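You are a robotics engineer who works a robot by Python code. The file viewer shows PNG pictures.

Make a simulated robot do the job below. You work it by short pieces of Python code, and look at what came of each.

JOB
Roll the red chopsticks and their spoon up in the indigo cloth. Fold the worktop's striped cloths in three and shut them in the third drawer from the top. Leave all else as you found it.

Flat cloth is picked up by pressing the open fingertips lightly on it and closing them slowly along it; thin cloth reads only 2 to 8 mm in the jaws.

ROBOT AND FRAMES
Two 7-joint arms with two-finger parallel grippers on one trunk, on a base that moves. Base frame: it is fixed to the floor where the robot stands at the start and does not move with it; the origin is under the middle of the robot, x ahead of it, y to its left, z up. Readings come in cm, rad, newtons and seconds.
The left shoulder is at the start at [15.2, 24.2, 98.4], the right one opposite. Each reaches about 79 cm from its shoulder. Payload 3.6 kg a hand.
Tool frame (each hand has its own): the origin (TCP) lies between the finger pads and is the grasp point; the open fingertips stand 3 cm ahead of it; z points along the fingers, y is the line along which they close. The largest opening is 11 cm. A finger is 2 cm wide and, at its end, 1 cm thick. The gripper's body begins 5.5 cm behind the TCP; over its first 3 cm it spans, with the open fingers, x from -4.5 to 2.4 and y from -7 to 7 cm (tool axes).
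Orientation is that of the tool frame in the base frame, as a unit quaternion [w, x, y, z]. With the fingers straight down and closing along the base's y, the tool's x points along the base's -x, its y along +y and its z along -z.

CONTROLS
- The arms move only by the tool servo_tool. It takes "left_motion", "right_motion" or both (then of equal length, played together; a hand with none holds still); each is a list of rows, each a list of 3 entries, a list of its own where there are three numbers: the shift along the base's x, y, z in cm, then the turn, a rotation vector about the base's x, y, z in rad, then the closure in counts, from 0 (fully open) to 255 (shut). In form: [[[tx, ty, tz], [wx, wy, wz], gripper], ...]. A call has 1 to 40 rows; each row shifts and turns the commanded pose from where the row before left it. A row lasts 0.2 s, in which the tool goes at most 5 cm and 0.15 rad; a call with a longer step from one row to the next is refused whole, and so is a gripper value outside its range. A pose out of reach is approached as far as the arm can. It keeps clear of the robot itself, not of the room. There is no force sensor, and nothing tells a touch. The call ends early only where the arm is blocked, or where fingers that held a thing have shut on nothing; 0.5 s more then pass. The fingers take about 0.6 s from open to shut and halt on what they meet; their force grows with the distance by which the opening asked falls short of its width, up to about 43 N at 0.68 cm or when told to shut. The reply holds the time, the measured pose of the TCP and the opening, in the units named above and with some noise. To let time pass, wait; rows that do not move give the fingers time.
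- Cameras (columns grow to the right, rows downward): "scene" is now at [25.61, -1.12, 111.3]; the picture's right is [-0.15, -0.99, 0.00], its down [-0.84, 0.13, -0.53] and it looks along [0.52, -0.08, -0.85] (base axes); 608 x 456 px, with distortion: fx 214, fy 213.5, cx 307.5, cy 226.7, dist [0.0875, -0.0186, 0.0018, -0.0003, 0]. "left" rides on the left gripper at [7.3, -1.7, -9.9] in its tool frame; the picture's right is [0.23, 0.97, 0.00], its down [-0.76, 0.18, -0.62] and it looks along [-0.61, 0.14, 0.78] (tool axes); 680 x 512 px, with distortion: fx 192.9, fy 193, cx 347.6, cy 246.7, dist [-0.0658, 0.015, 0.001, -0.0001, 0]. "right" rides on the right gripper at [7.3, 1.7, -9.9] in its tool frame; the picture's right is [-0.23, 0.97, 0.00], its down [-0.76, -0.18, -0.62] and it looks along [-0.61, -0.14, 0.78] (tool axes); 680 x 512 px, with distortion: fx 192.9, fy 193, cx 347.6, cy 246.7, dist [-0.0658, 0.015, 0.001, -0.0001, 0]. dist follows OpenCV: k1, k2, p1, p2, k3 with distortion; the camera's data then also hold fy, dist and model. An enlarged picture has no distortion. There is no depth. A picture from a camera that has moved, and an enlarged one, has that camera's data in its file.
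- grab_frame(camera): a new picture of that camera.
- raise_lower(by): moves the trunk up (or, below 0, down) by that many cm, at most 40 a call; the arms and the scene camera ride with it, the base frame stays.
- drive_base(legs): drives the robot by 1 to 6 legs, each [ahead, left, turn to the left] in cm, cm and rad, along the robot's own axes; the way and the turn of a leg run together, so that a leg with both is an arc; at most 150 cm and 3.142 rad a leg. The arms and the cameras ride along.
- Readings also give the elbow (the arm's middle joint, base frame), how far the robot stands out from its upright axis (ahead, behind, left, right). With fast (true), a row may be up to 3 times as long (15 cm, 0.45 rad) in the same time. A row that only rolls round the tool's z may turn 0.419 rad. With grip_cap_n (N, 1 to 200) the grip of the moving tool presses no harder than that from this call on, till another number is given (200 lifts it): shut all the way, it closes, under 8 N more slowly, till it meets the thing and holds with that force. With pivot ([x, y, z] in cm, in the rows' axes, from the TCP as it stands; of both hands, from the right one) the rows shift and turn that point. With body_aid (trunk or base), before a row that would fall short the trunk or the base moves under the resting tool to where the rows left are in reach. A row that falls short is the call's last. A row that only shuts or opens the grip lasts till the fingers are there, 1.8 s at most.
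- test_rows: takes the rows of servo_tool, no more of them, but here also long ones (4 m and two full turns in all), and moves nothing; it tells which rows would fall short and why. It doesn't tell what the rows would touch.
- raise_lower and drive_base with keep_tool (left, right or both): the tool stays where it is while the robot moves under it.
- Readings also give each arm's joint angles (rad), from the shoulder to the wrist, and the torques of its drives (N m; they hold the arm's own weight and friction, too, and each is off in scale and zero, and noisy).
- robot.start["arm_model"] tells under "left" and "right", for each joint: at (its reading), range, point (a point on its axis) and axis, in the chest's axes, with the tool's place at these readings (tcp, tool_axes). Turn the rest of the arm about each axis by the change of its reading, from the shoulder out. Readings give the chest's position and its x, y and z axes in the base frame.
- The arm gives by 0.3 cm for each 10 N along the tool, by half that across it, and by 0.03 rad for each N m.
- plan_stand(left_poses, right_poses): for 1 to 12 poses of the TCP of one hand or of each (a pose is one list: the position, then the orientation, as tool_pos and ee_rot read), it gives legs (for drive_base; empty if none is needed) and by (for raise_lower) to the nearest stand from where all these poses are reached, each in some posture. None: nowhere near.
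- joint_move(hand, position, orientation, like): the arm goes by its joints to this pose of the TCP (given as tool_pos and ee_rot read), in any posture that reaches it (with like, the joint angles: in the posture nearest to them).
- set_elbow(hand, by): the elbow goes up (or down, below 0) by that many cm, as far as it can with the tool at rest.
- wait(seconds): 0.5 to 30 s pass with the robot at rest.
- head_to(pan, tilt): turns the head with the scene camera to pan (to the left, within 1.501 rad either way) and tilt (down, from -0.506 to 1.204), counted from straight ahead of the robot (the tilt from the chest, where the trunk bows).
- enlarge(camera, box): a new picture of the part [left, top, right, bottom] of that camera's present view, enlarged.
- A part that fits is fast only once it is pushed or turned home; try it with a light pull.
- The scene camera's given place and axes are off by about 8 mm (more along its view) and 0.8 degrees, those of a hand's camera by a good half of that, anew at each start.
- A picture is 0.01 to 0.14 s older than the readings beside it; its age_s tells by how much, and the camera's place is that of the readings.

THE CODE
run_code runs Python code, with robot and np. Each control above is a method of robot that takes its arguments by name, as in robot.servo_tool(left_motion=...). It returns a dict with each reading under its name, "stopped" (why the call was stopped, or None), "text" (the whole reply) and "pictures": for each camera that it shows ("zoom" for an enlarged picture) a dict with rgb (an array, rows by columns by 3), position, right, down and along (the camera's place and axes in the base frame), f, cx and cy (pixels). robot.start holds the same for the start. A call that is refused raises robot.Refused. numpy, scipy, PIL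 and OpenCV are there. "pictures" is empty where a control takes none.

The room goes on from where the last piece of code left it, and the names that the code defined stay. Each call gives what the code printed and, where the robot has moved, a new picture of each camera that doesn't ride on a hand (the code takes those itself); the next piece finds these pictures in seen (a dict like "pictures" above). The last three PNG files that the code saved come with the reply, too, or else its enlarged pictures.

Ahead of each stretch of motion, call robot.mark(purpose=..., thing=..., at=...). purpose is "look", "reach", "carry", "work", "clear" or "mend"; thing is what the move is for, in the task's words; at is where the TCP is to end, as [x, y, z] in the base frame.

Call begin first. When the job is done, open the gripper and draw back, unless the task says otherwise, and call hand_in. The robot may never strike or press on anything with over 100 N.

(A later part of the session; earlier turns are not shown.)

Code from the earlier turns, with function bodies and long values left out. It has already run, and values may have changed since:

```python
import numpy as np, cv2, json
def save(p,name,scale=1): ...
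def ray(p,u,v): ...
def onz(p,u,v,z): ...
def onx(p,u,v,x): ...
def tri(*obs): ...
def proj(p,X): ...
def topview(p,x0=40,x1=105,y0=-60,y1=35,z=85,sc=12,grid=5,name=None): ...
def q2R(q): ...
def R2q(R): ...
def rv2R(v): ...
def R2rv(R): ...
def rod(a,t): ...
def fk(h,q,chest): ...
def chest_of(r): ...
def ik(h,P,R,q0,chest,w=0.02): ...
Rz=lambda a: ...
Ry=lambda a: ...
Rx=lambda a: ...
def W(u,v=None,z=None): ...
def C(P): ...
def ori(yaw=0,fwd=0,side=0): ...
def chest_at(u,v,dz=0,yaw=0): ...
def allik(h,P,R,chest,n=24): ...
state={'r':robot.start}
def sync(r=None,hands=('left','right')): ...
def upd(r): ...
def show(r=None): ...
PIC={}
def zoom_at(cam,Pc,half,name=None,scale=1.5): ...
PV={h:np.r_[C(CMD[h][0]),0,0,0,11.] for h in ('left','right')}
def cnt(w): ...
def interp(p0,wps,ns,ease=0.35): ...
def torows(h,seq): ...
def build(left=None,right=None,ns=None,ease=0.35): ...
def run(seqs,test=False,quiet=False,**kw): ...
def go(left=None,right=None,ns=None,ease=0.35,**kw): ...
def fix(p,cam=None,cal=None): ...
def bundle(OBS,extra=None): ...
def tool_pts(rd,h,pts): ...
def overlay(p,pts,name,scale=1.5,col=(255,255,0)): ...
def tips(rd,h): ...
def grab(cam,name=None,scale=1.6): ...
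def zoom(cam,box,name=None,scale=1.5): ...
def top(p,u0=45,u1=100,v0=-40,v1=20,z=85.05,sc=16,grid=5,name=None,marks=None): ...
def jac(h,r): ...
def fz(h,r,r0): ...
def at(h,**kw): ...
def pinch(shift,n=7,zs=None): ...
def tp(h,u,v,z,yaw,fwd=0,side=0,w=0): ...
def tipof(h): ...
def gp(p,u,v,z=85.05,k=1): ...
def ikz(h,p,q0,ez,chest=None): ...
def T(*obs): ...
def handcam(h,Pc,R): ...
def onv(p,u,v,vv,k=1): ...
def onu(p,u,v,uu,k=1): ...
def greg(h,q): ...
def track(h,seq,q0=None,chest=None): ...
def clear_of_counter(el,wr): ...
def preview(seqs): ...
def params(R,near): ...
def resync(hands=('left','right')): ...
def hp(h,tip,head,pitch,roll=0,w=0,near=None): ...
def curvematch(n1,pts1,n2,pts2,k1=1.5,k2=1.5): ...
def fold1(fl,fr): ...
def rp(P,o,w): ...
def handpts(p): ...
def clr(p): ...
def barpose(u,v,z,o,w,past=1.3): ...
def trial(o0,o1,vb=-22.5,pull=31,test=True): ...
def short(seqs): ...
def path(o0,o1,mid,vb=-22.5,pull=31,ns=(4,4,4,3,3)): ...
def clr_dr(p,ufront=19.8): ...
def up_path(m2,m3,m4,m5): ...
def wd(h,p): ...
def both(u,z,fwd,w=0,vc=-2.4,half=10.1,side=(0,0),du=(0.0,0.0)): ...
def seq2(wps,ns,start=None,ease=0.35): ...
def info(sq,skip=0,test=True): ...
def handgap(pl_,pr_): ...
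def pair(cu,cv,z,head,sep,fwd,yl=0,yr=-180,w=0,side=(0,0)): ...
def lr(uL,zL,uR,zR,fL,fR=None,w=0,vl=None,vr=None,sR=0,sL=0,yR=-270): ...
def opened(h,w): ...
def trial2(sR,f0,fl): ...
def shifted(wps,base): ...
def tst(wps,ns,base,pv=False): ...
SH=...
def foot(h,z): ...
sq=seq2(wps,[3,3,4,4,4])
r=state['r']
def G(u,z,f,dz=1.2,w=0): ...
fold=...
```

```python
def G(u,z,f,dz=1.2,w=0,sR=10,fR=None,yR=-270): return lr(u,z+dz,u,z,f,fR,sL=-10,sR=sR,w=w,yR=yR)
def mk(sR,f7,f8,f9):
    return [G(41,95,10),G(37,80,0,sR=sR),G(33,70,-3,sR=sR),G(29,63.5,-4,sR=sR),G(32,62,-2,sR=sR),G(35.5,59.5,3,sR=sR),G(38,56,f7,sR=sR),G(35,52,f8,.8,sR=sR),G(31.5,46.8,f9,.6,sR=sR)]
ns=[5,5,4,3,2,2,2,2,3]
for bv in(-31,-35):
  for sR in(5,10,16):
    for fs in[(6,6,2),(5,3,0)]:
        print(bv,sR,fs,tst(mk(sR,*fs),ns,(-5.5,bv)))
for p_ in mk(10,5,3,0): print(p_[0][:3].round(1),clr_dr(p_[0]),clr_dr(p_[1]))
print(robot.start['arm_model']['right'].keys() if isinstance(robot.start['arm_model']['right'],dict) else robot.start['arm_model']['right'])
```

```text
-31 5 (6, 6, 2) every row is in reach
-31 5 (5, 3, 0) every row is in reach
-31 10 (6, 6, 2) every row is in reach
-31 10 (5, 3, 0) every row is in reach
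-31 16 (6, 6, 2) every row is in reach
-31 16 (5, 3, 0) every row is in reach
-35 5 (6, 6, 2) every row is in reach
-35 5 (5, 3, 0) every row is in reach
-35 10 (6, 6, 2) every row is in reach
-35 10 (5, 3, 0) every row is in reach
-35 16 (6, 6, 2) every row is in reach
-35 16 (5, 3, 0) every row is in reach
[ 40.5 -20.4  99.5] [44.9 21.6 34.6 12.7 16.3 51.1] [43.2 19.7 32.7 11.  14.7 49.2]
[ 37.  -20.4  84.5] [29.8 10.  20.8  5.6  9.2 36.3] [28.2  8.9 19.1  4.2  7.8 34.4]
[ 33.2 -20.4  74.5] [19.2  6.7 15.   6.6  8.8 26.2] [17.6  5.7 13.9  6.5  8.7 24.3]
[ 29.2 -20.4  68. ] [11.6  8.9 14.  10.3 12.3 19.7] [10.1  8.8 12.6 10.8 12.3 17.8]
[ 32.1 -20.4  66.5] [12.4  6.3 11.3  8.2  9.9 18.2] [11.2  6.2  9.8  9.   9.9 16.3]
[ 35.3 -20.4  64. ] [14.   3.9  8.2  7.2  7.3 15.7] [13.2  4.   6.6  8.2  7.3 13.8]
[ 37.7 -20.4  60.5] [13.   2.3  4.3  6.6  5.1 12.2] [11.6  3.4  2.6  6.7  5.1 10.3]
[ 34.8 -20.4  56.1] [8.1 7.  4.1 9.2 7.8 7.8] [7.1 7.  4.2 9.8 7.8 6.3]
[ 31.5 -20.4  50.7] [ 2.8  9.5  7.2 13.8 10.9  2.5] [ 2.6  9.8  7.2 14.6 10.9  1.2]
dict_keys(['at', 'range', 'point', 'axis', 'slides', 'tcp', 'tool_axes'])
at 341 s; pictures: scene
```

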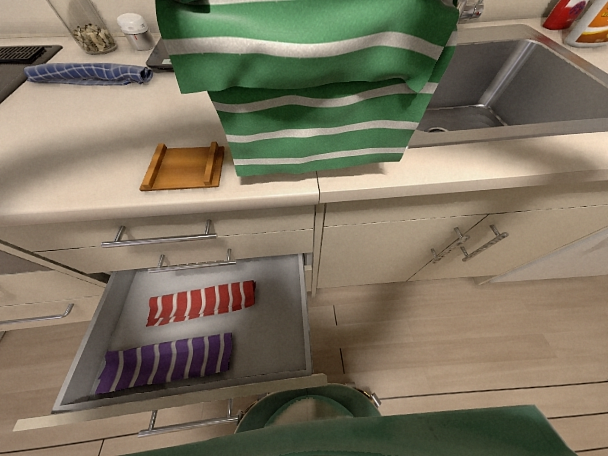

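```python
def clr_sh(p,ubar):
    P=handpts(p); uf=ubar+3.3
    own=np.hypot(np.maximum(uf-P[:,0],0),np.maximum(P[:,2]-55.2,0)).min()
    h2=np.hypot(P[:,0]-46.25,P[:,2]-61.6).min()-.6
    fr=(49.4-P[:,0]).min()
    return np.round([own,h2,fr],1)
for o in[(-90,54,32),(-90,54,-32),(-90,54,-20),(-90,54,-10),(-90,45,-20),(-90,65,-20),(-90,35,-20),(-90,25,-20)]:
    print(o,clr_sh(barpose(46.25,-16,48.45,o,1.0,1.35),46.25),clr_sh(barpose(46.25,-16,48.45,o,3.2,1.0),46.25),clr_sh(barpose(46.25,-16,48.45,o,3.2,0),46.25))
def tstL(wl,ns_,base,fold=mk(10,5,3,0),nf=ns):
    R_=fold[-1][1]; R2=G(31.5,66,0)[1]
    wps=fold+[(w,R2) for w in wl]
    return tst(wps,nf+ns_,base)
fold2=[fold[0],G(33,70,-3),G(31.5,46.8,0,.6)]
for bv in(-31,-34,-37):
  for o in[(-90,54,-32),(-90,54,-20),(-90,48,-25)]:
    wl=[G(31,60,4)[0],rp(np.array([18,-14,61.]),(o[0],35,o[2]),3),barpose(15.8,-16,48.45,o,3,-3),barpose(15.8,-16,48.45,o,3,1),barpose(46.25,-16,48.45,o,3,1)]
    print(bv,o,tstL(wl,[3,5,4,2,7],(-5.5,bv),fold2,[5,7,6]))
```

```text
(-90, 54, 32) [1.1 3.1 0.9] [0.7 3.  0.5] [1.3 3.  1.2]
(-90, 54, -32) [1.1 3.  0.9] [0.7 3.  0.5] [1.3 3.  1.2]
(-90, 54, -20) [1.1 3.  1. ] [0.7 3.1 0.6] [1.5 3.1 1.3]
(-90, 54, -10) [1.2 3.  1.1] [0.8 3.1 0.7] [1.6 3.  1.5]
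(-90, 45, -20) [1.1 1.7 1. ] [0.6 1.7 0.4] [1.2 1.7 1.1]
(-90, 65, -20) [1.2 4.3 1.1] [1.  4.4 0.9] [1.9 4.6 1.7]
(-90, 35, -20) [ 1.1 -0.   0.8] [ 0.4 -0.   0.3] [ 1.  -0.   0.8]
(-90, 25, -20) [ 1.2  0.4 -0.7] [ 0.4  0.2 -0.6] [ 0.8  0.4 -0.2]
-31 (-90, 54, -32) left hand would fall short: row 23, 24, 25, 26, 27, 28, 29, 30, 31, 32 (row 23: joint 4 at its end (1 is at the shoulder
-31 (-90, 54, -20) left hand would fall short: row 23, 24, 25, 26, 27, 28, 29, 30, 31, 32 (row 23: joint 4 at its end (1 is at the shoulder
-31 (-90, 48, -25) left hand would fall short: row 23, 24, 25, 26, 27, 28, 29, 30, 31, 32 (row 23: joint 4 at its end (1 is at the shoulder
-34 (-90, 54, -32) left hand would fall short: row 22, 23, 24, 25, 26, 27, 28, 29, 30, 31, 32, 33 (row 22: joint 4 at its end (1 is at the 
-34 (-90, 54, -20) left hand would fall short: row 23, 24, 25, 26, 27, 28, 29, 30, 31, 32, 33 (row 23: joint 4 at its end (1 is at the shou
-34 (-90, 48, -25) left hand would fall short: row 22, 23, 24, 25, 26, 27, 28, 29, 30, 31, 32, 33 (row 22: joint 4 at its end (1 is at the 
-37 (-90, 54, -32) left hand would fall short: row 22, 23, 24, 25, 26, 27, 28, 29, 30, 31, 32, 33 (row 22: joint 4 at its end (1 is at the 
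-37 (-90, 54, -20) left hand would fall short: row 22, 23, 24, 25, 26, 27, 28, 29, 30, 31, 32, 33 (row 22: joint 4 at its end (1 is at the 
-37 (-90, 48, -25) left hand would fall short: row 22, 23, 24, 25, 26, 27, 28, 29, 30, 31, 32, 33 (row 22: joint 4 at its end (1 is at the
at 341 s; pictures: scene
```

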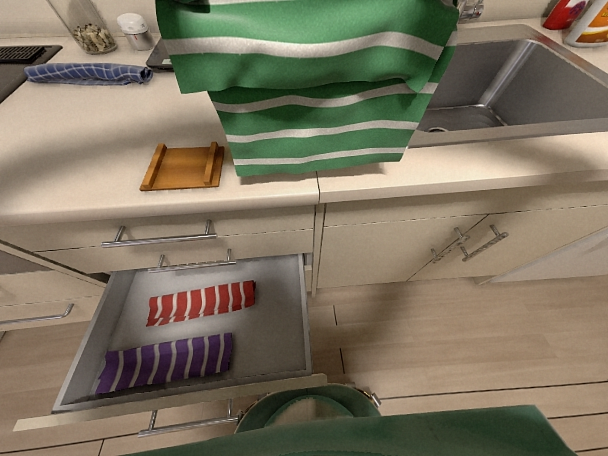

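```python
def tstF(wps,ns_,base):
    sq=seq2(shifted(wps,base),ns_); return robot.test_rows(**{h+'_motion':torows(h,s) for h,s in sq.items()})['text'],sq
o=(-90,54,-32)
wl=[G(31,60,4)[0],rp(np.array([18,-14,61.]),(o[0],35,o[2]),3),barpose(15.8,-16,48.45,o,3,-3),barpose(15.8,-16,48.45,o,3,1),barpose(46.25,-16,48.45,o,3,1)]
R2=G(31.5,66,0)[1]
tx,sq_=tstF(fold2+[(w,R2) for w in wl],[5,7,6,3,5,4,2,7],(-5.5,-34)); print(tx)
print([round(wd('left',p_),1) for p_ in sq_['left']])
print(robot.start['arm_model']['left']['range'])
print([ (i+1,x[0].round(2).tolist(),round(x[3],1)) for i,x in enumerate(track('left',sq_['left'])) if i>17])
```

```text
left hand would fall short: row 22, 23, 24, 25, 26, 27, 28, 29, 30, 31, 32, 33 (row 22: joint 4 at its end (1 is at the shoulder); short by 0.3 cm and 0.017 rad; another posture of the arm reaches the last pose; with body_aid the robot looks for a place from which the rows are in reach)
[np.float64(43.0), np.float64(41.1), np.float64(38.7), np.float64(36.5), np.float64(34.5), np.float64(32.7), np.float64(30.8), np.float64(29.0), np.float64(27.6), np.float64(26.5), np.float64(26.0), np.float64(26.1), np.float64(26.9), np.float64(28.9), np.float64(31.5), np.float64(34.3), np.float64(36.5), np.float64(37.1), np.float64(34.1), np.float64(29.0), np.float64(26.1), np.float64(24.0), np.float64(20.8), np.float64(19.7), np.float64(21.4), np.float64(23.6), np.float64(26.7), np.float64(31.8), np.float64(36.8), np.float64(39.8), np.float64(40.7), np.float64(40.8), np.float64(40.3), np.float64(39.9), np.float64(40.2), np.float64(41.2), np.float64(42.8), np.float64(44.5), np.float64(45.7)]
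[[-1.15192, 2.96706], [-0.40143, 2.56563], [-2.56563, 2.56563], [0.03491, 2.51327], [-2.86234, 2.86234], [-2.86234, 2.86234], [-3.00197, 3.00197]]
[(19, [1.17, 0.78, -1.68, 2.14, 1.13, -1.39, 0.3], np.float64(0.0)), (20, [1.29, 0.83, -1.66, 2.33, 1.27, -1.55, 0.45], np.float64(0.0)), (21, [1.37, 0.84, -1.65, 2.44, 1.34, -1.64, 0.54], np.float64(0.0)), (22, [1.3, 0.91, -1.66, 2.51, 1.19, -1.6, 0.53], np.float64(0.1)), (23, [1.16, 1.13, -1.6, 2.51, 1.07, -1.22, 0.15], np.float64(1.4)), (24, [0.7, 1.43, -1.55, 2.51, 0.06, -0.49, 0.16], np.float64(1.5)), (25, [0.43, 1.49, -1.58, 2.51, -0.81, -0.6, 0.76], np.float64(0.8)), (26, [0.33, 1.49, -1.63, 2.51, -0.96, -0.77, 0.82], np.float64(0.2)), (27, [0.26, 1.41, -1.67, 2.42, -1.11, -0.91, 0.89], np.float64(0.0)), (28, [0.21, 1.28, -1.68, 2.23, -1.27, -1.02, 1.03], np.float64(0.0)), (29, [0.19, 1.15, -1.69, 2.02, -1.37, -1.12, 1.15], np.float64(0.0)), (30, [0.18, 1.07, -1.68, 1.89, -1.41, -1.16, 1.22], np.float64(0.0)), (31, [0.2, 1.02, -1.67, 1.85, -1.4, -1.13, 1.2], np.float64(0.0)), (32, [0.24, 1.0, -1.66, 1.85, -1.37, -1.08, 1.17], np.float64(0.0)), (33, [0.3, 1.01, -1.64, 1.87, -1.33, -1.01, 1.14], np.float64(0.0)), (34, [0.39, 1.02, -1.61, 1.89, -1.28, -0.91, 1.1], np.float64(0.0)), (35, [0.49, 1.01, -1.57, 1.88, -1.22, -0.79, 1.06], np.float64(0.0)), (36, [0.61, 0.99, -1.54, 1.83, -1.16, -0.67, 1.03], np.float64(0.0)), (37, [0.71, 0.95, -1.52, 1.76, -1.12, -0.55, 1.01], np.float64(0.0)), (38, [0.8, 0.9, -1.51, 1.68, -1.11, -0.46, 1.01], np.float64(0.0)), (39, [0.84, 0.87, -1.5, 1.62, -1.12, -0.41, 1.03], np.float64(0.0))]
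at 341 s; pictures: scene
```

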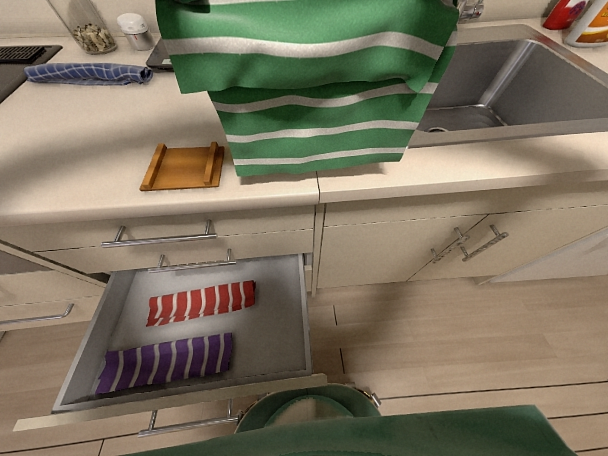

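```python
robot.mark(purpose='carry',thing='green striped cloth, to the third drawer',at=W(44.2,-27,110).tolist())
r=upd(robot.drive_base(legs=[[-4.1,1.0,0],[0,10.0,0]]))
print(r['stopped'],r['robot x, y, heading'],C(np.r_[r['robot x, y, heading'][:2],0]))
resync(); show()
print(tipof('left'),tipof('right'),PV)
ch=np.array(r['chest position']); print(C(ch))
grab('left','a1');grab('right','a2');grab('scene','a3')
```

```text
None [0.05, -33.68, 0.173] [ -5.38298072 -33.24708135   0.        ]
t 342.6 stopped None
  left uvz [ 44.03 -26.96 110.18] err [0. 0. 0.] rot [0. 0. 0.] w 0.28 q [2.57, 0.43, -1.34, 1.69, 2.71, -2.13, 0.52] tau [11.57, 1.01, 5.64, -3.27, -0.35, -0.18, -0.06]
  right uvz [ 44.02 -45.78 109.5 ] err [0. 0. 0.] rot [0. 0. 0.] w 0.22 q [2.52, 0.65, -1.3, 1.81, -1.95, 2.22, 2.06] tau [11.57, -1.51, 3.96, -2.28, -0.34, -0.35, 0.35]
[ 44.83705914 -27.48439344 106.98854649] [ 44.826079   -45.25949742 107.00687283] {'left': array([ 44.02732538, -26.9643231 , 110.18      , -89.82954632,
        15.90605089,  -9.98304715,   0.        ]), 'right': array([  44.02245382,  -45.7798958 ,  109.5       , -269.8944837 ,
         15.78322998,    9.98940847,    0.        ])}
[  7.95014894 -32.82204795  99.26      ]
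at 344 s; pictures: scene, a1.png, a2.png, a3.png
```

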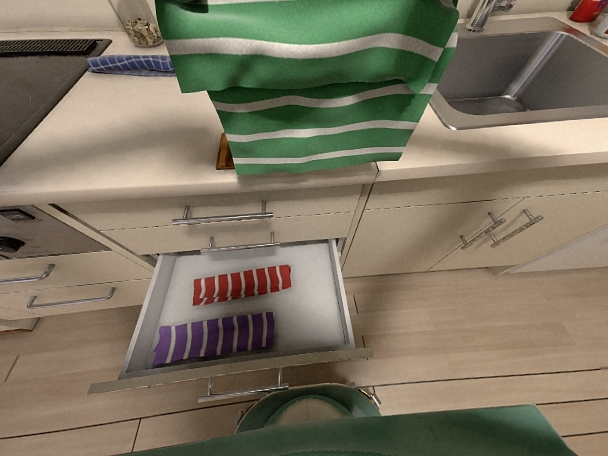

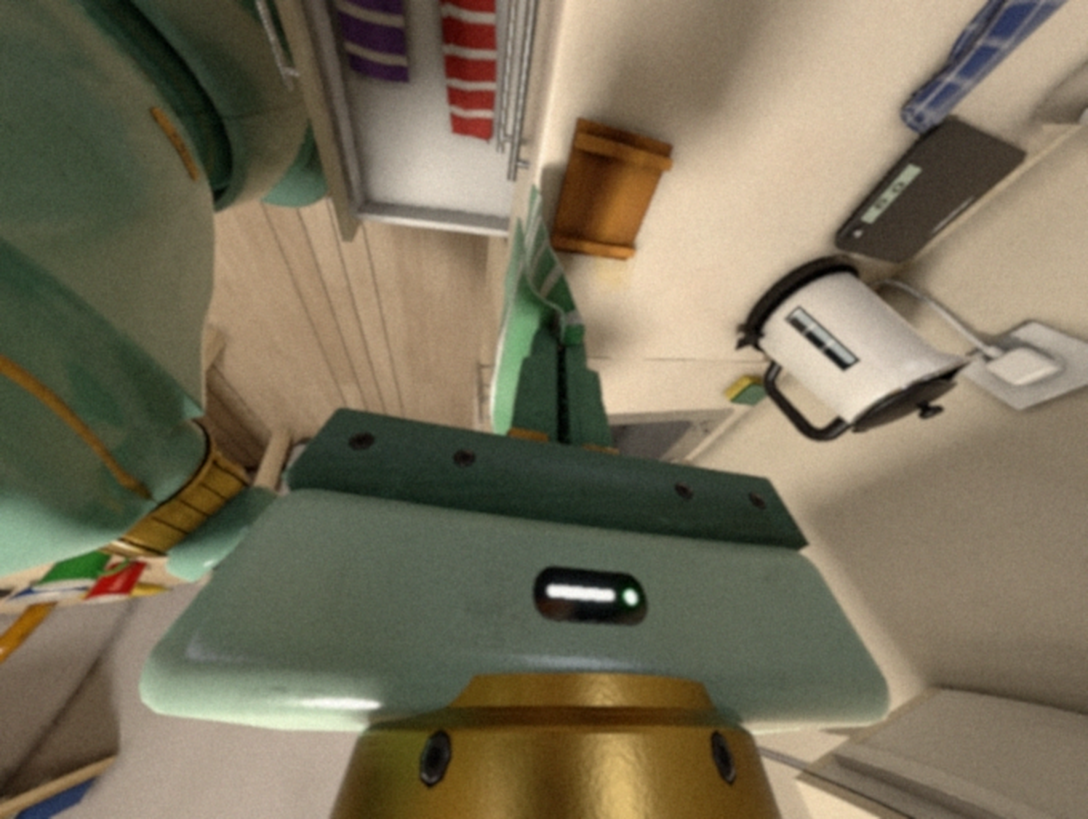

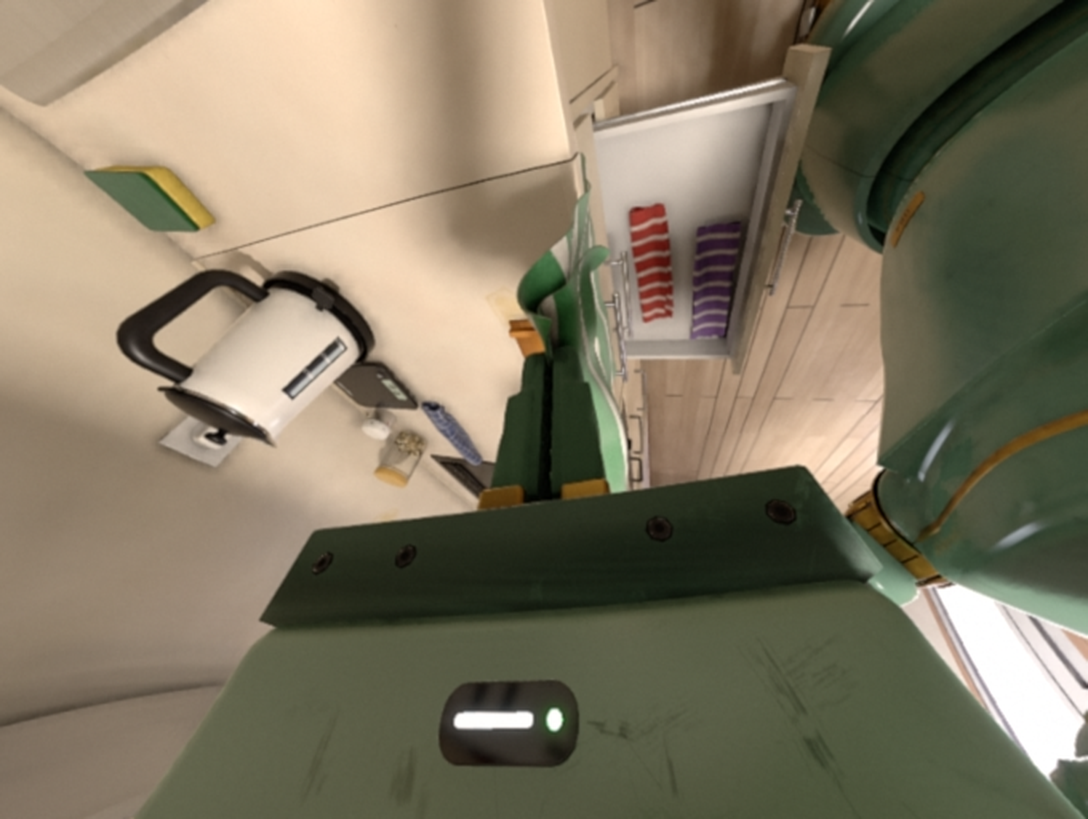

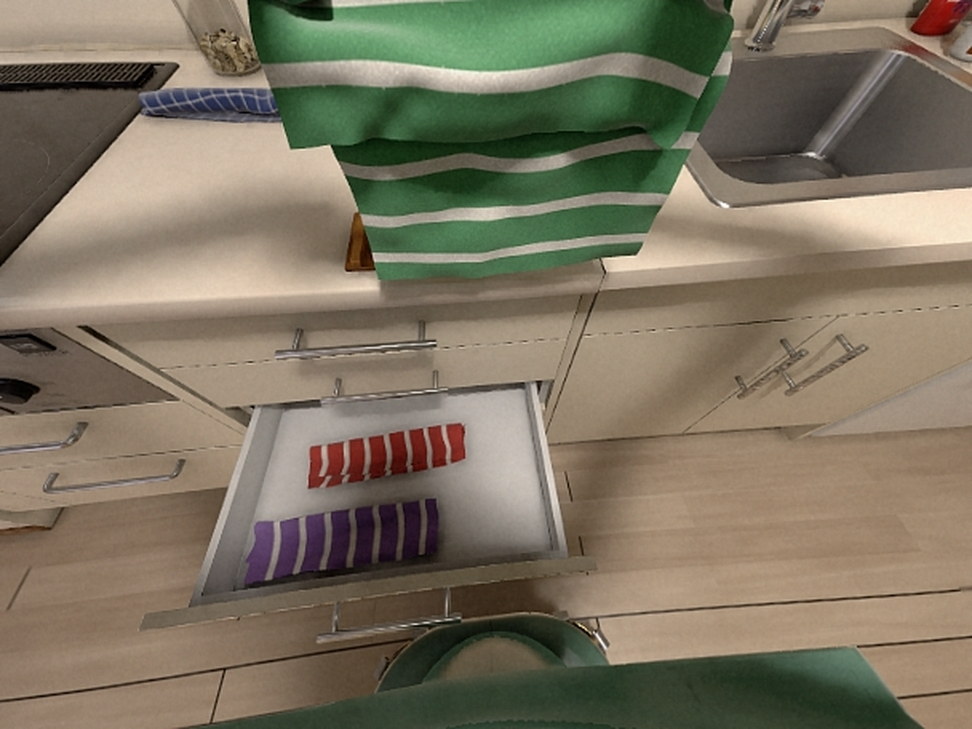

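```python
p=PIC['a3']
for n_,x,y,z in[('floor right far',524,400,45.1),('floor right near',551,548,45.1),('wall top in far',529,385,52.3),('wall top in near',558,552,52.3),('red R far',464,423,45.6),('red R near',466,459,45.6),('red L near',308,488,45.6),('purple R far',436,498,45.6),('purple R near',438,553,45.6),('bar R',462,617,48.6),('bar L',317,640,48.6),('h2 R',449,391,61.6),('h1 R',437,343,74.75)]:
    print(n_,gp(p,x,y,z,1.6))
print('red R far',T(('a3',464,423,1.6),('a2',629,208,1.6)),T(('a3',466,459,1.6),('a2',664,204,1.6)))
print('purple R',T(('a3',436,498,1.6),('a2',697,227,1.6)))
print('wall',T(('a3',558,552,1.6),('a2',788,90,1.6)))
B0=np.array([-5.38,-33.25])
r=state['r']; ch=chest_of(r)
for h in('left','right'): SH[h]=SH[h]+np.array([-3.94,10.69,0])
print(SH, [C(fk(h,np.array(r[h+'_joint angles']),ch)[2][1]) for h in('left','right')])
```

```text
floor right far [ 51.8  -43.43  45.1 ]
floor right near [ 24.13 -44.05  45.1 ]
wall top in far [ 51.52 -43.82  52.3 ]
wall top in near [ 23.08 -43.88  52.3 ]
red R far [ 47.47 -30.34  45.6 ]
red R near [ 40.07 -30.42  45.6 ]
red L near [37.77 -1.77 45.6 ]
purple R far [ 33.58 -24.71  45.6 ]
purple R near [ 25.06 -25.12  45.6 ]
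bar R [ 16.65 -29.04  48.6 ]
bar L [16.37 -8.93 48.6 ]
h2 R [ 46.64 -28.93  61.6 ]
h1 R [ 46.99 -28.75  74.75]
red R far (array([ 46.76, -30.55,  46.89]), [0.21, 0.21]) (array([ 39.74, -30.47,  46.68]), [0.01, 0.01])
purple R (array([ 33.26, -24.96,  46.62]), [0.15, 0.15])
wall (array([ 22.9 , -44.61,  49.91]), [0.45, 0.45])
{'left': array([ 9.78695717, -8.99642149, 98.52727226]), 'right': array([ 10.13579761, -57.33426967,  98.5270694 ])} [array([ 9.54553408, -8.64889237, 98.54508911]), array([  9.92829949, -56.98742941,  98.56921471])]
at 344 s; pictures: none, as the robot has not moved
```

```python
vL,vR=-20.6,-38.4
def G(u,z,f,dz=1.2,w=0,sR=10,fR=None,yR=-270,vl=None,vr=None,du=0): return lr(u+du,z+dz,u,z,f,fR,sL=-10,sR=sR,w=w,yR=yR,vl=vl,vr=vr)
wps=[G(40.5,96,9,.3,vl=-24.5,vr=-42.3),G(37,81,0,.8,vl=-21.3,vr=-39.1),G(33,70.5,-3,1.4),G(29.6,64.4,-4,1.8)]
sq=seq2(wps,[4,5,4,5],ease=0.2)
ok=info(sq)
if ok:
    robot.mark(purpose='carry',thing='green striped cloth, into the third drawer',at=W(wps[-1][0][:3]).tolist())
    run(sq)
    grab('left','a1');grab('right','a2');grab('scene','a3')
```

```text
left clr [13.2  6.9 14.8  4.7  7.5 21.2] wd 25.0 step 3.7 0.037
right clr [11.1  6.  12.9  4.1  7.2 18.7] wd 28.8 step 3.8 0.037
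left q_end [ 1.54  0.81 -1.61  2.47  1.69 -1.68  0.6 ] elbow_end [31. 12. 89.] min clear 15.5 j5 range 1.69 2.70 j7 0.53 0.60 err 0.00 0.000
right q_end [ 1.53  0.56 -1.69  2.34 -2.54  1.67  2.88] elbow_end [ 35. -71.  87.] min clear 11.6 j5 range -2.54 -1.93 j7 2.11 2.88 err 0.00 0.000
every row is in reach
left rows 18 max step 3.66 cm 0.037 rad
right rows 18 max step 3.75 cm 0.037 rad
t 349.1 stopped None
  left uvz [ 29.79 -20.15  69.53] err [-0.02 -0.07  0.03] rot [0.001 0.001 0.001] w 0.28 q [1.56, 0.81, -1.63, 2.48, 1.69, -1.67, 0.6] tau [9.26, 1.64, 4.82, 2.14, 0.14, -0.08, -0.04]
  right uvz [ 29.82 -38.97  67.03] err [ 0.02 -0.05  0.03] rot [ 0.007 -0.002  0.002] w 0.22 q [1.52, 0.56, -1.69, 2.35, -2.55, 1.67, 2.88] tau [9.92, 0.51, 4.03, 3.13, 0.29, -0.03, 0.38]
at 350 s; pictures: scene, a1.png, a2.png, a3.png
```

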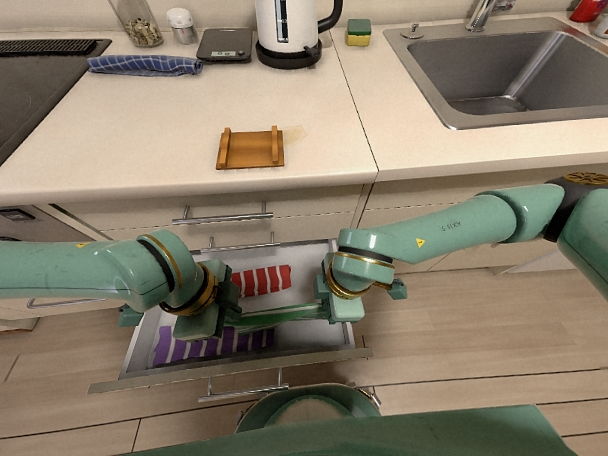

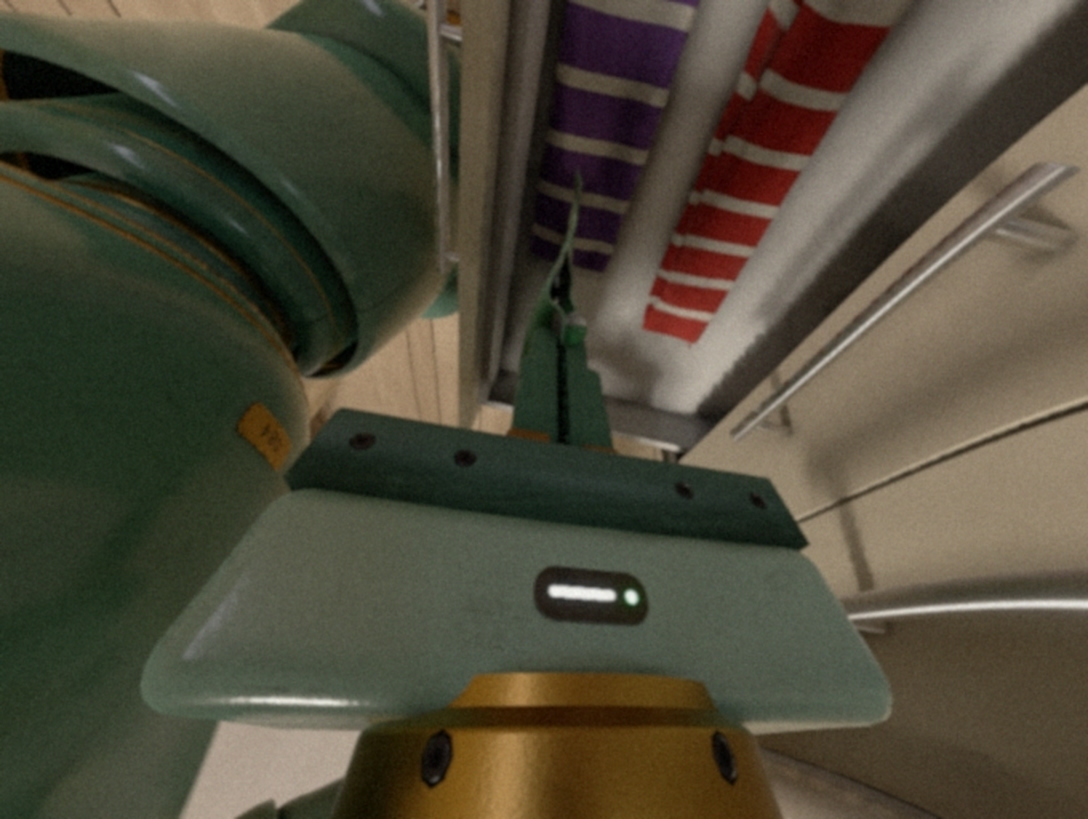

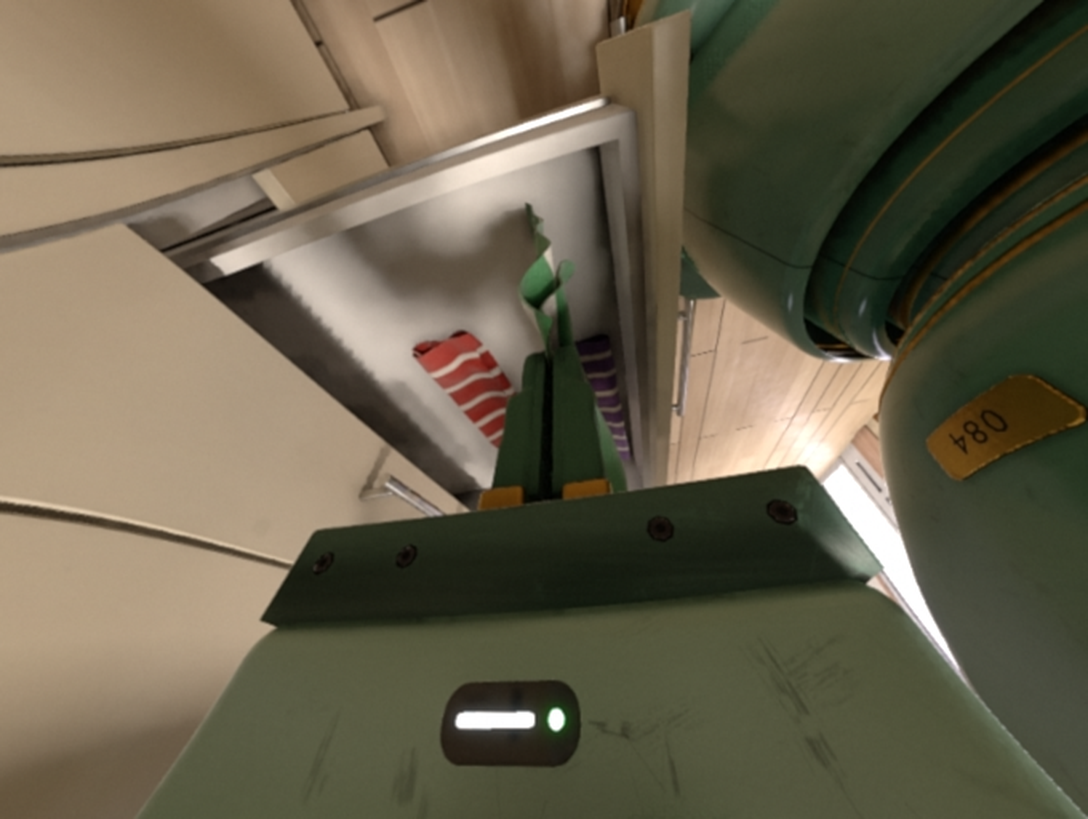

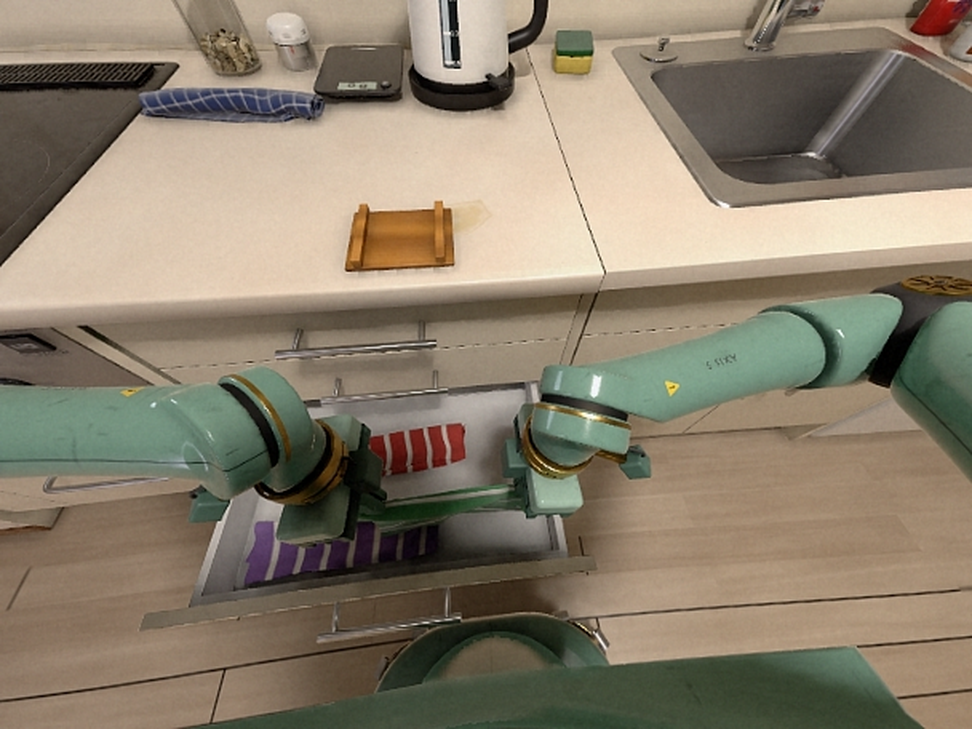

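```python
for z in(45.2,46,46.5,47): print(z,gp(PIC['a2'],527,204,z,1.6),gp(PIC['a1'],578,170,z,1.6))
zoom('right',[280,100,400,220],'z1');zoom('left',[300,80,420,200],'z2');zoom('scene',[200,270,370,380],'z3')
```

```text
45.2 [ 29.51 -40.15  45.2 ] [ 28.15 -16.85  45.2 ]
46 [ 29.48 -40.37  46.  ] [ 28.16 -16.71  46.  ]
46.5 [ 29.46 -40.51  46.5 ] [ 28.16 -16.62  46.5 ]
47 [ 29.44 -40.65  47.  ] [ 28.16 -16.53  47.  ]
at 350 s; pictures: z1.png, z2.png, z3.png
```

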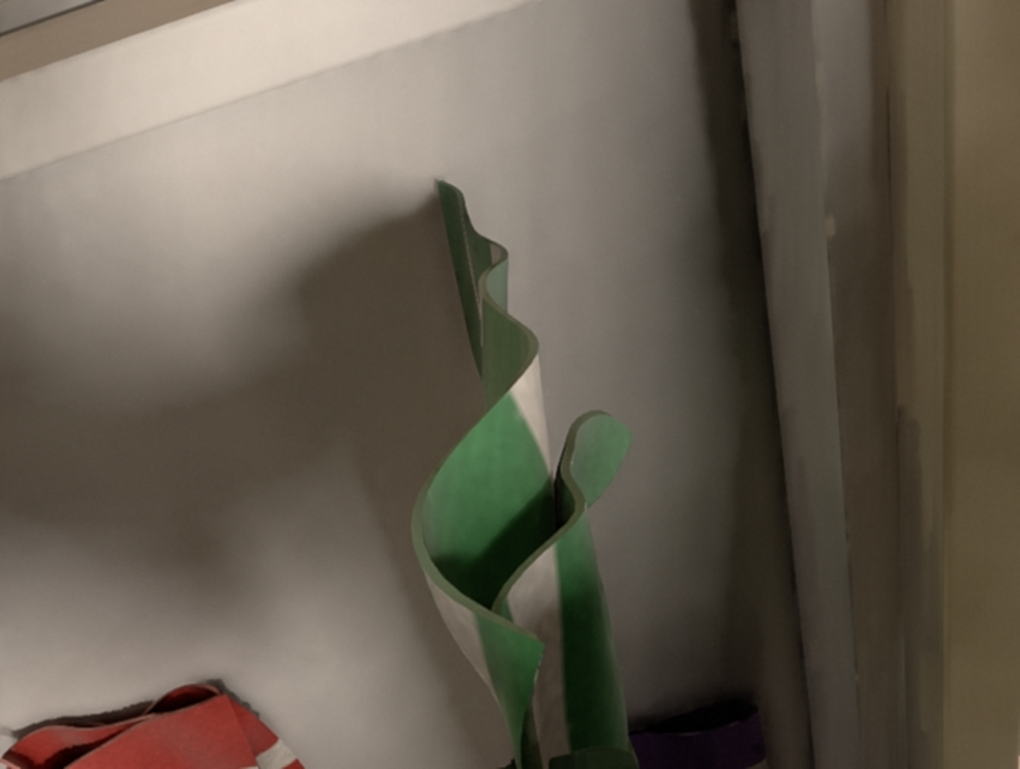

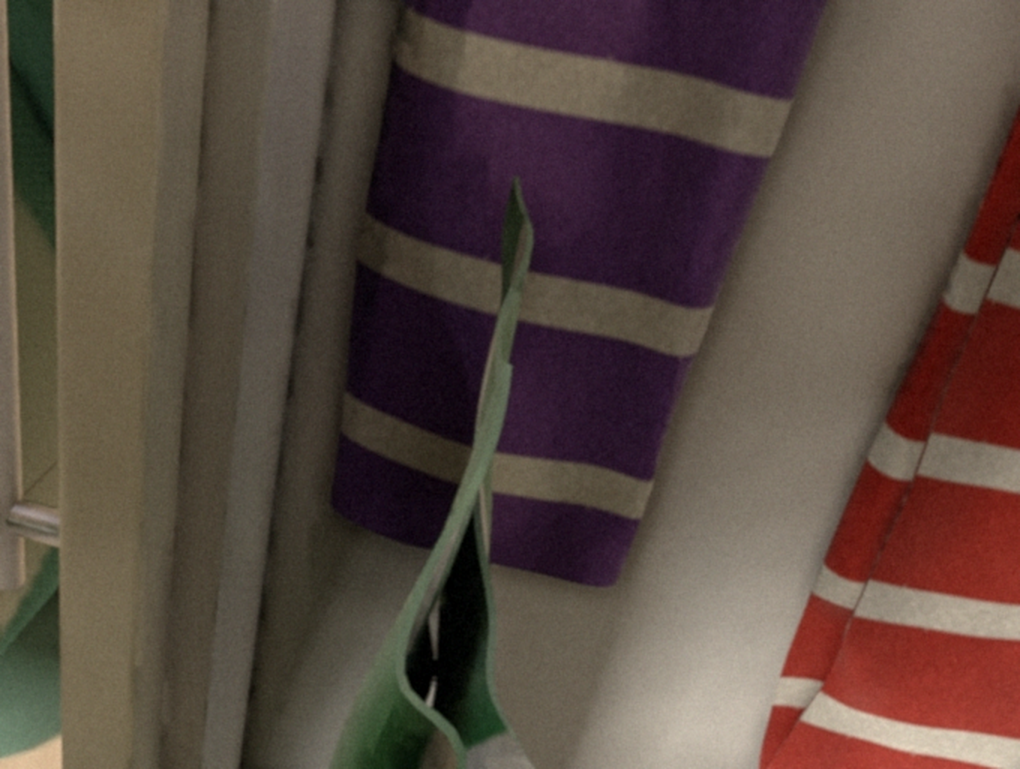

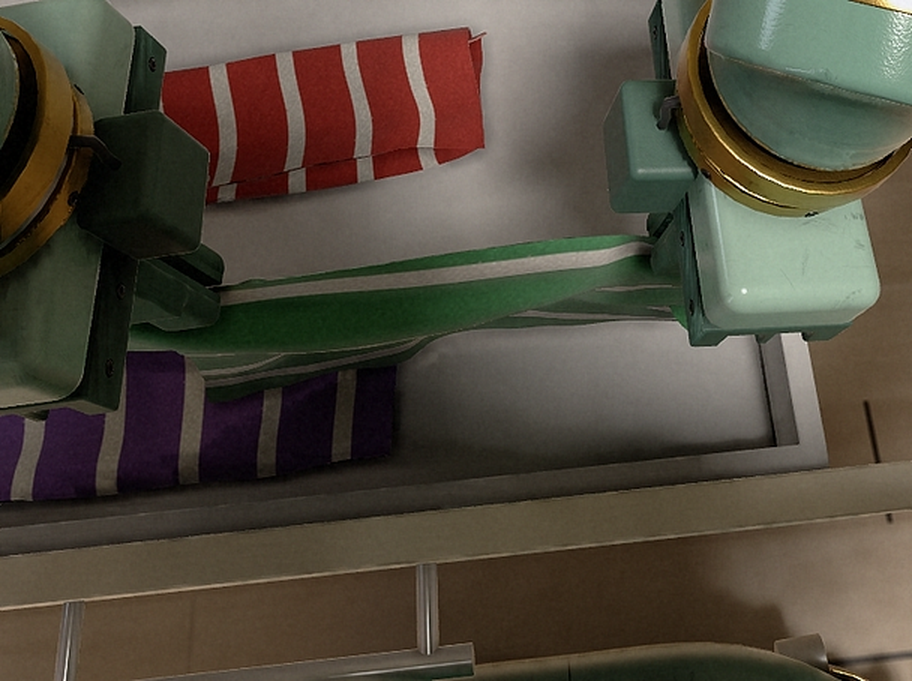

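```python
print('L corner',T(('z3',207,400,1.5),('z2',516,178,1.5)))
print('R corner',gp(PIC['z1'],440,180,45.3,1.5),gp(PIC['z1'],440,180,46.3,1.5))
for x,y in[(207,400),(300,378),(400,362),(440,335),(520,327),(670,320)]: print(gp(PIC['z3'],x,y,46.3,1.5))
import PIL.Image as I
s=robot.start['pictures']['scene']; I.fromarray(s['rgb']).resize((973,730),I.LANCZOS).save('start.png')
```

```text
L corner (array([ 28.12, -16.29,  47.94]), [0.06, 0.06])
R corner [ 29.54 -40.34  45.3 ] [ 29.5  -40.62  46.3 ]
[ 28.28 -15.83  46.3 ]
[ 28.88 -20.48  46.3 ]
[ 29.18 -25.57  46.3 ]
[ 30.28 -27.65  46.3 ]
[ 30.3  -31.82  46.3 ]
[ 29.94 -39.65  46.3 ]
at 350 s; pictures: start.png
```

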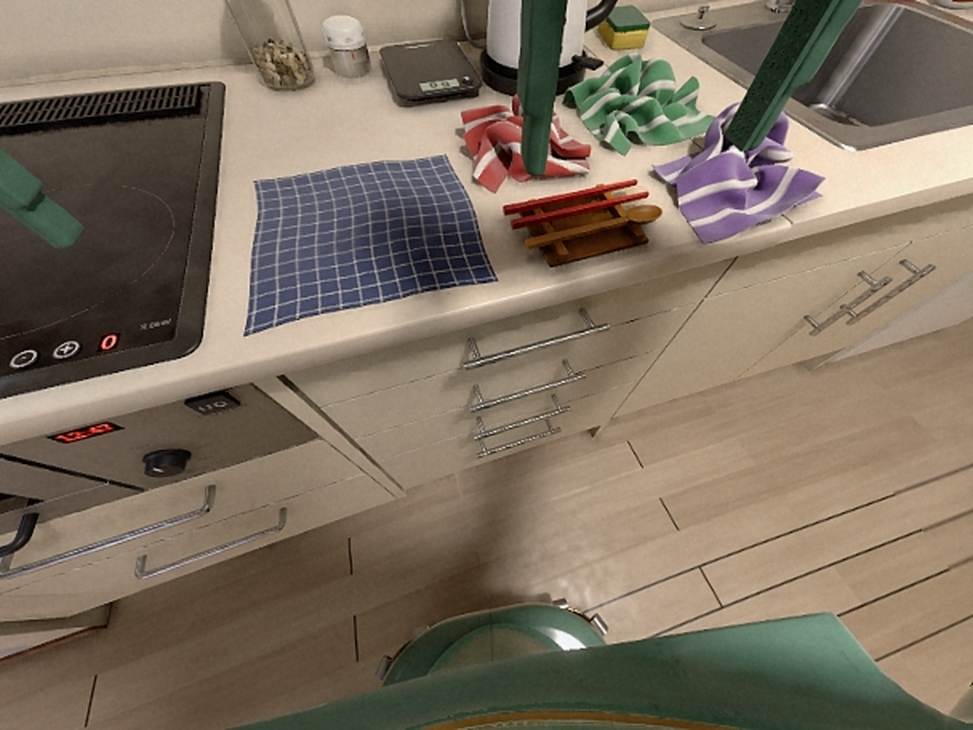

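```python
for z in(57.5,58.5,59.5): print(z,gp(PIC['z2'],510,363,z,1.5),gp(PIC['z1'],600,412,z,1.5),[gp(PIC['z3'],x,y,z,1.5)[:2].tolist() for x,y in[(140,338),(250,352),(350,348),(450,328),(550,298),(620,275)]])
wps=[G(30.8,63.5,-3,1.1,fR=-3,vl=-20.9,vr=-38.7),G(33.6,61.9,2,.9,fR=0,vl=-20.9,vr=-38.7),G(36.6,59,9,.9,fR=3,vl=-20.9,vr=-38.7),G(39.2,54.8,18,.9,fR=5,vl=-20.9,vr=-38.7)]
sq=seq2(wps,[2,3,3,4],ease=0.3)
ok=info(sq)
print([ (clr_dr(w[0])[1:3].tolist(),clr_dr(w[1])[4]) for w in wps])
```

```text
57.5 [ 28.83 -17.    57.5 ] [ 27.65 -40.11  57.5 ] [[29.52, -15.82], [28.54, -20.57], [28.32, -24.83], [28.73, -29.12], [29.57, -33.52], [30.25, -36.68]]
58.5 [ 28.8  -16.71  58.5 ] [ 27.69 -40.59  58.5 ] [[29.34, -16.15], [28.38, -20.81], [28.16, -24.99], [28.57, -29.21], [29.39, -33.53], [30.05, -36.63]]
59.5 [ 28.78 -16.42  59.5 ] [ 27.73 -41.06  59.5 ] [[29.16, -16.48], [28.22, -21.05], [28.0, -25.15], [28.41, -29.29], [29.21, -33.53], [29.86, -36.57]]
left clr [10.5  4.2  4.5  7.5  6.  10.5] wd 25.6 step 1.5 0.048
right clr [11.1  2.5  1.   5.7  3.9  9.1] wd 29.2 step 1.5 0.019
left q_end [ 1.27  0.76 -1.67  2.19  0.94 -1.46  0.4 ] elbow_end [28. 11. 83.] min clear 14.1 j5 range 0.94 1.66 j7 0.40 0.58 err 0.00 0.000
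right q_end [ 1.41  0.53 -1.75  1.96 -2.67  1.4   2.73] elbow_end [ 34. -70.  84.] min clear 10.0 j5 range -2.67 -2.55 j7 2.73 2.87 err 0.00 0.000
every row is in reach
[([7.3, 13.0], np.float64(10.8)), ([5.4, 10.8], np.float64(8.8)), ([4.2, 8.0], np.float64(6.2)), ([4.9, 4.5], np.float64(3.9))]
at 350 s; pictures: scene
```

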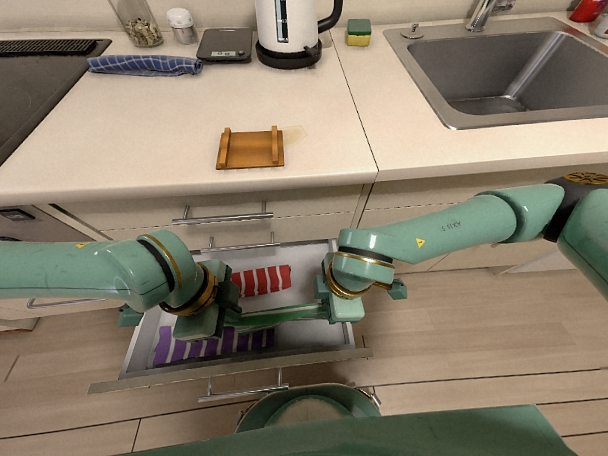

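```python
robot.mark(purpose='work',thing='green striped cloth, second fold',at=W(wps[-1][0][:3]).tolist())
run(sq)
grab('left','a1');grab('right','a2');zoom('scene',[200,240,380,380],'z3')
```

```text
left rows 12 max step 1.47 cm 0.048 rad
right rows 12 max step 1.49 cm 0.019 rad
t 352.6 stopped None
  left uvz [ 38.25 -20.49  58.88] err [-0.04 -0.11  0.02] rot [ 0.004  0.    -0.001] w 0.28 q [1.27, 0.76, -1.66, 2.19, 0.95, -1.48, 0.4] tau [9.24, 2.94, 4.8, 3.23, -0.32, -0.22, 0.06]
  right uvz [ 38.96 -39.21  57.38] err [ 0.01  0.01 -0.01] rot [-0.001 -0.002  0.001] w 0.22 q [1.41, 0.53, -1.74, 1.96, -2.68, 1.41, 2.73] tau [11.08, -0.2, 4.21, 3.59, -0.13, -0.11, 0.41]
at 353 s; pictures: scene, a1.png, a2.png, z3.png
```

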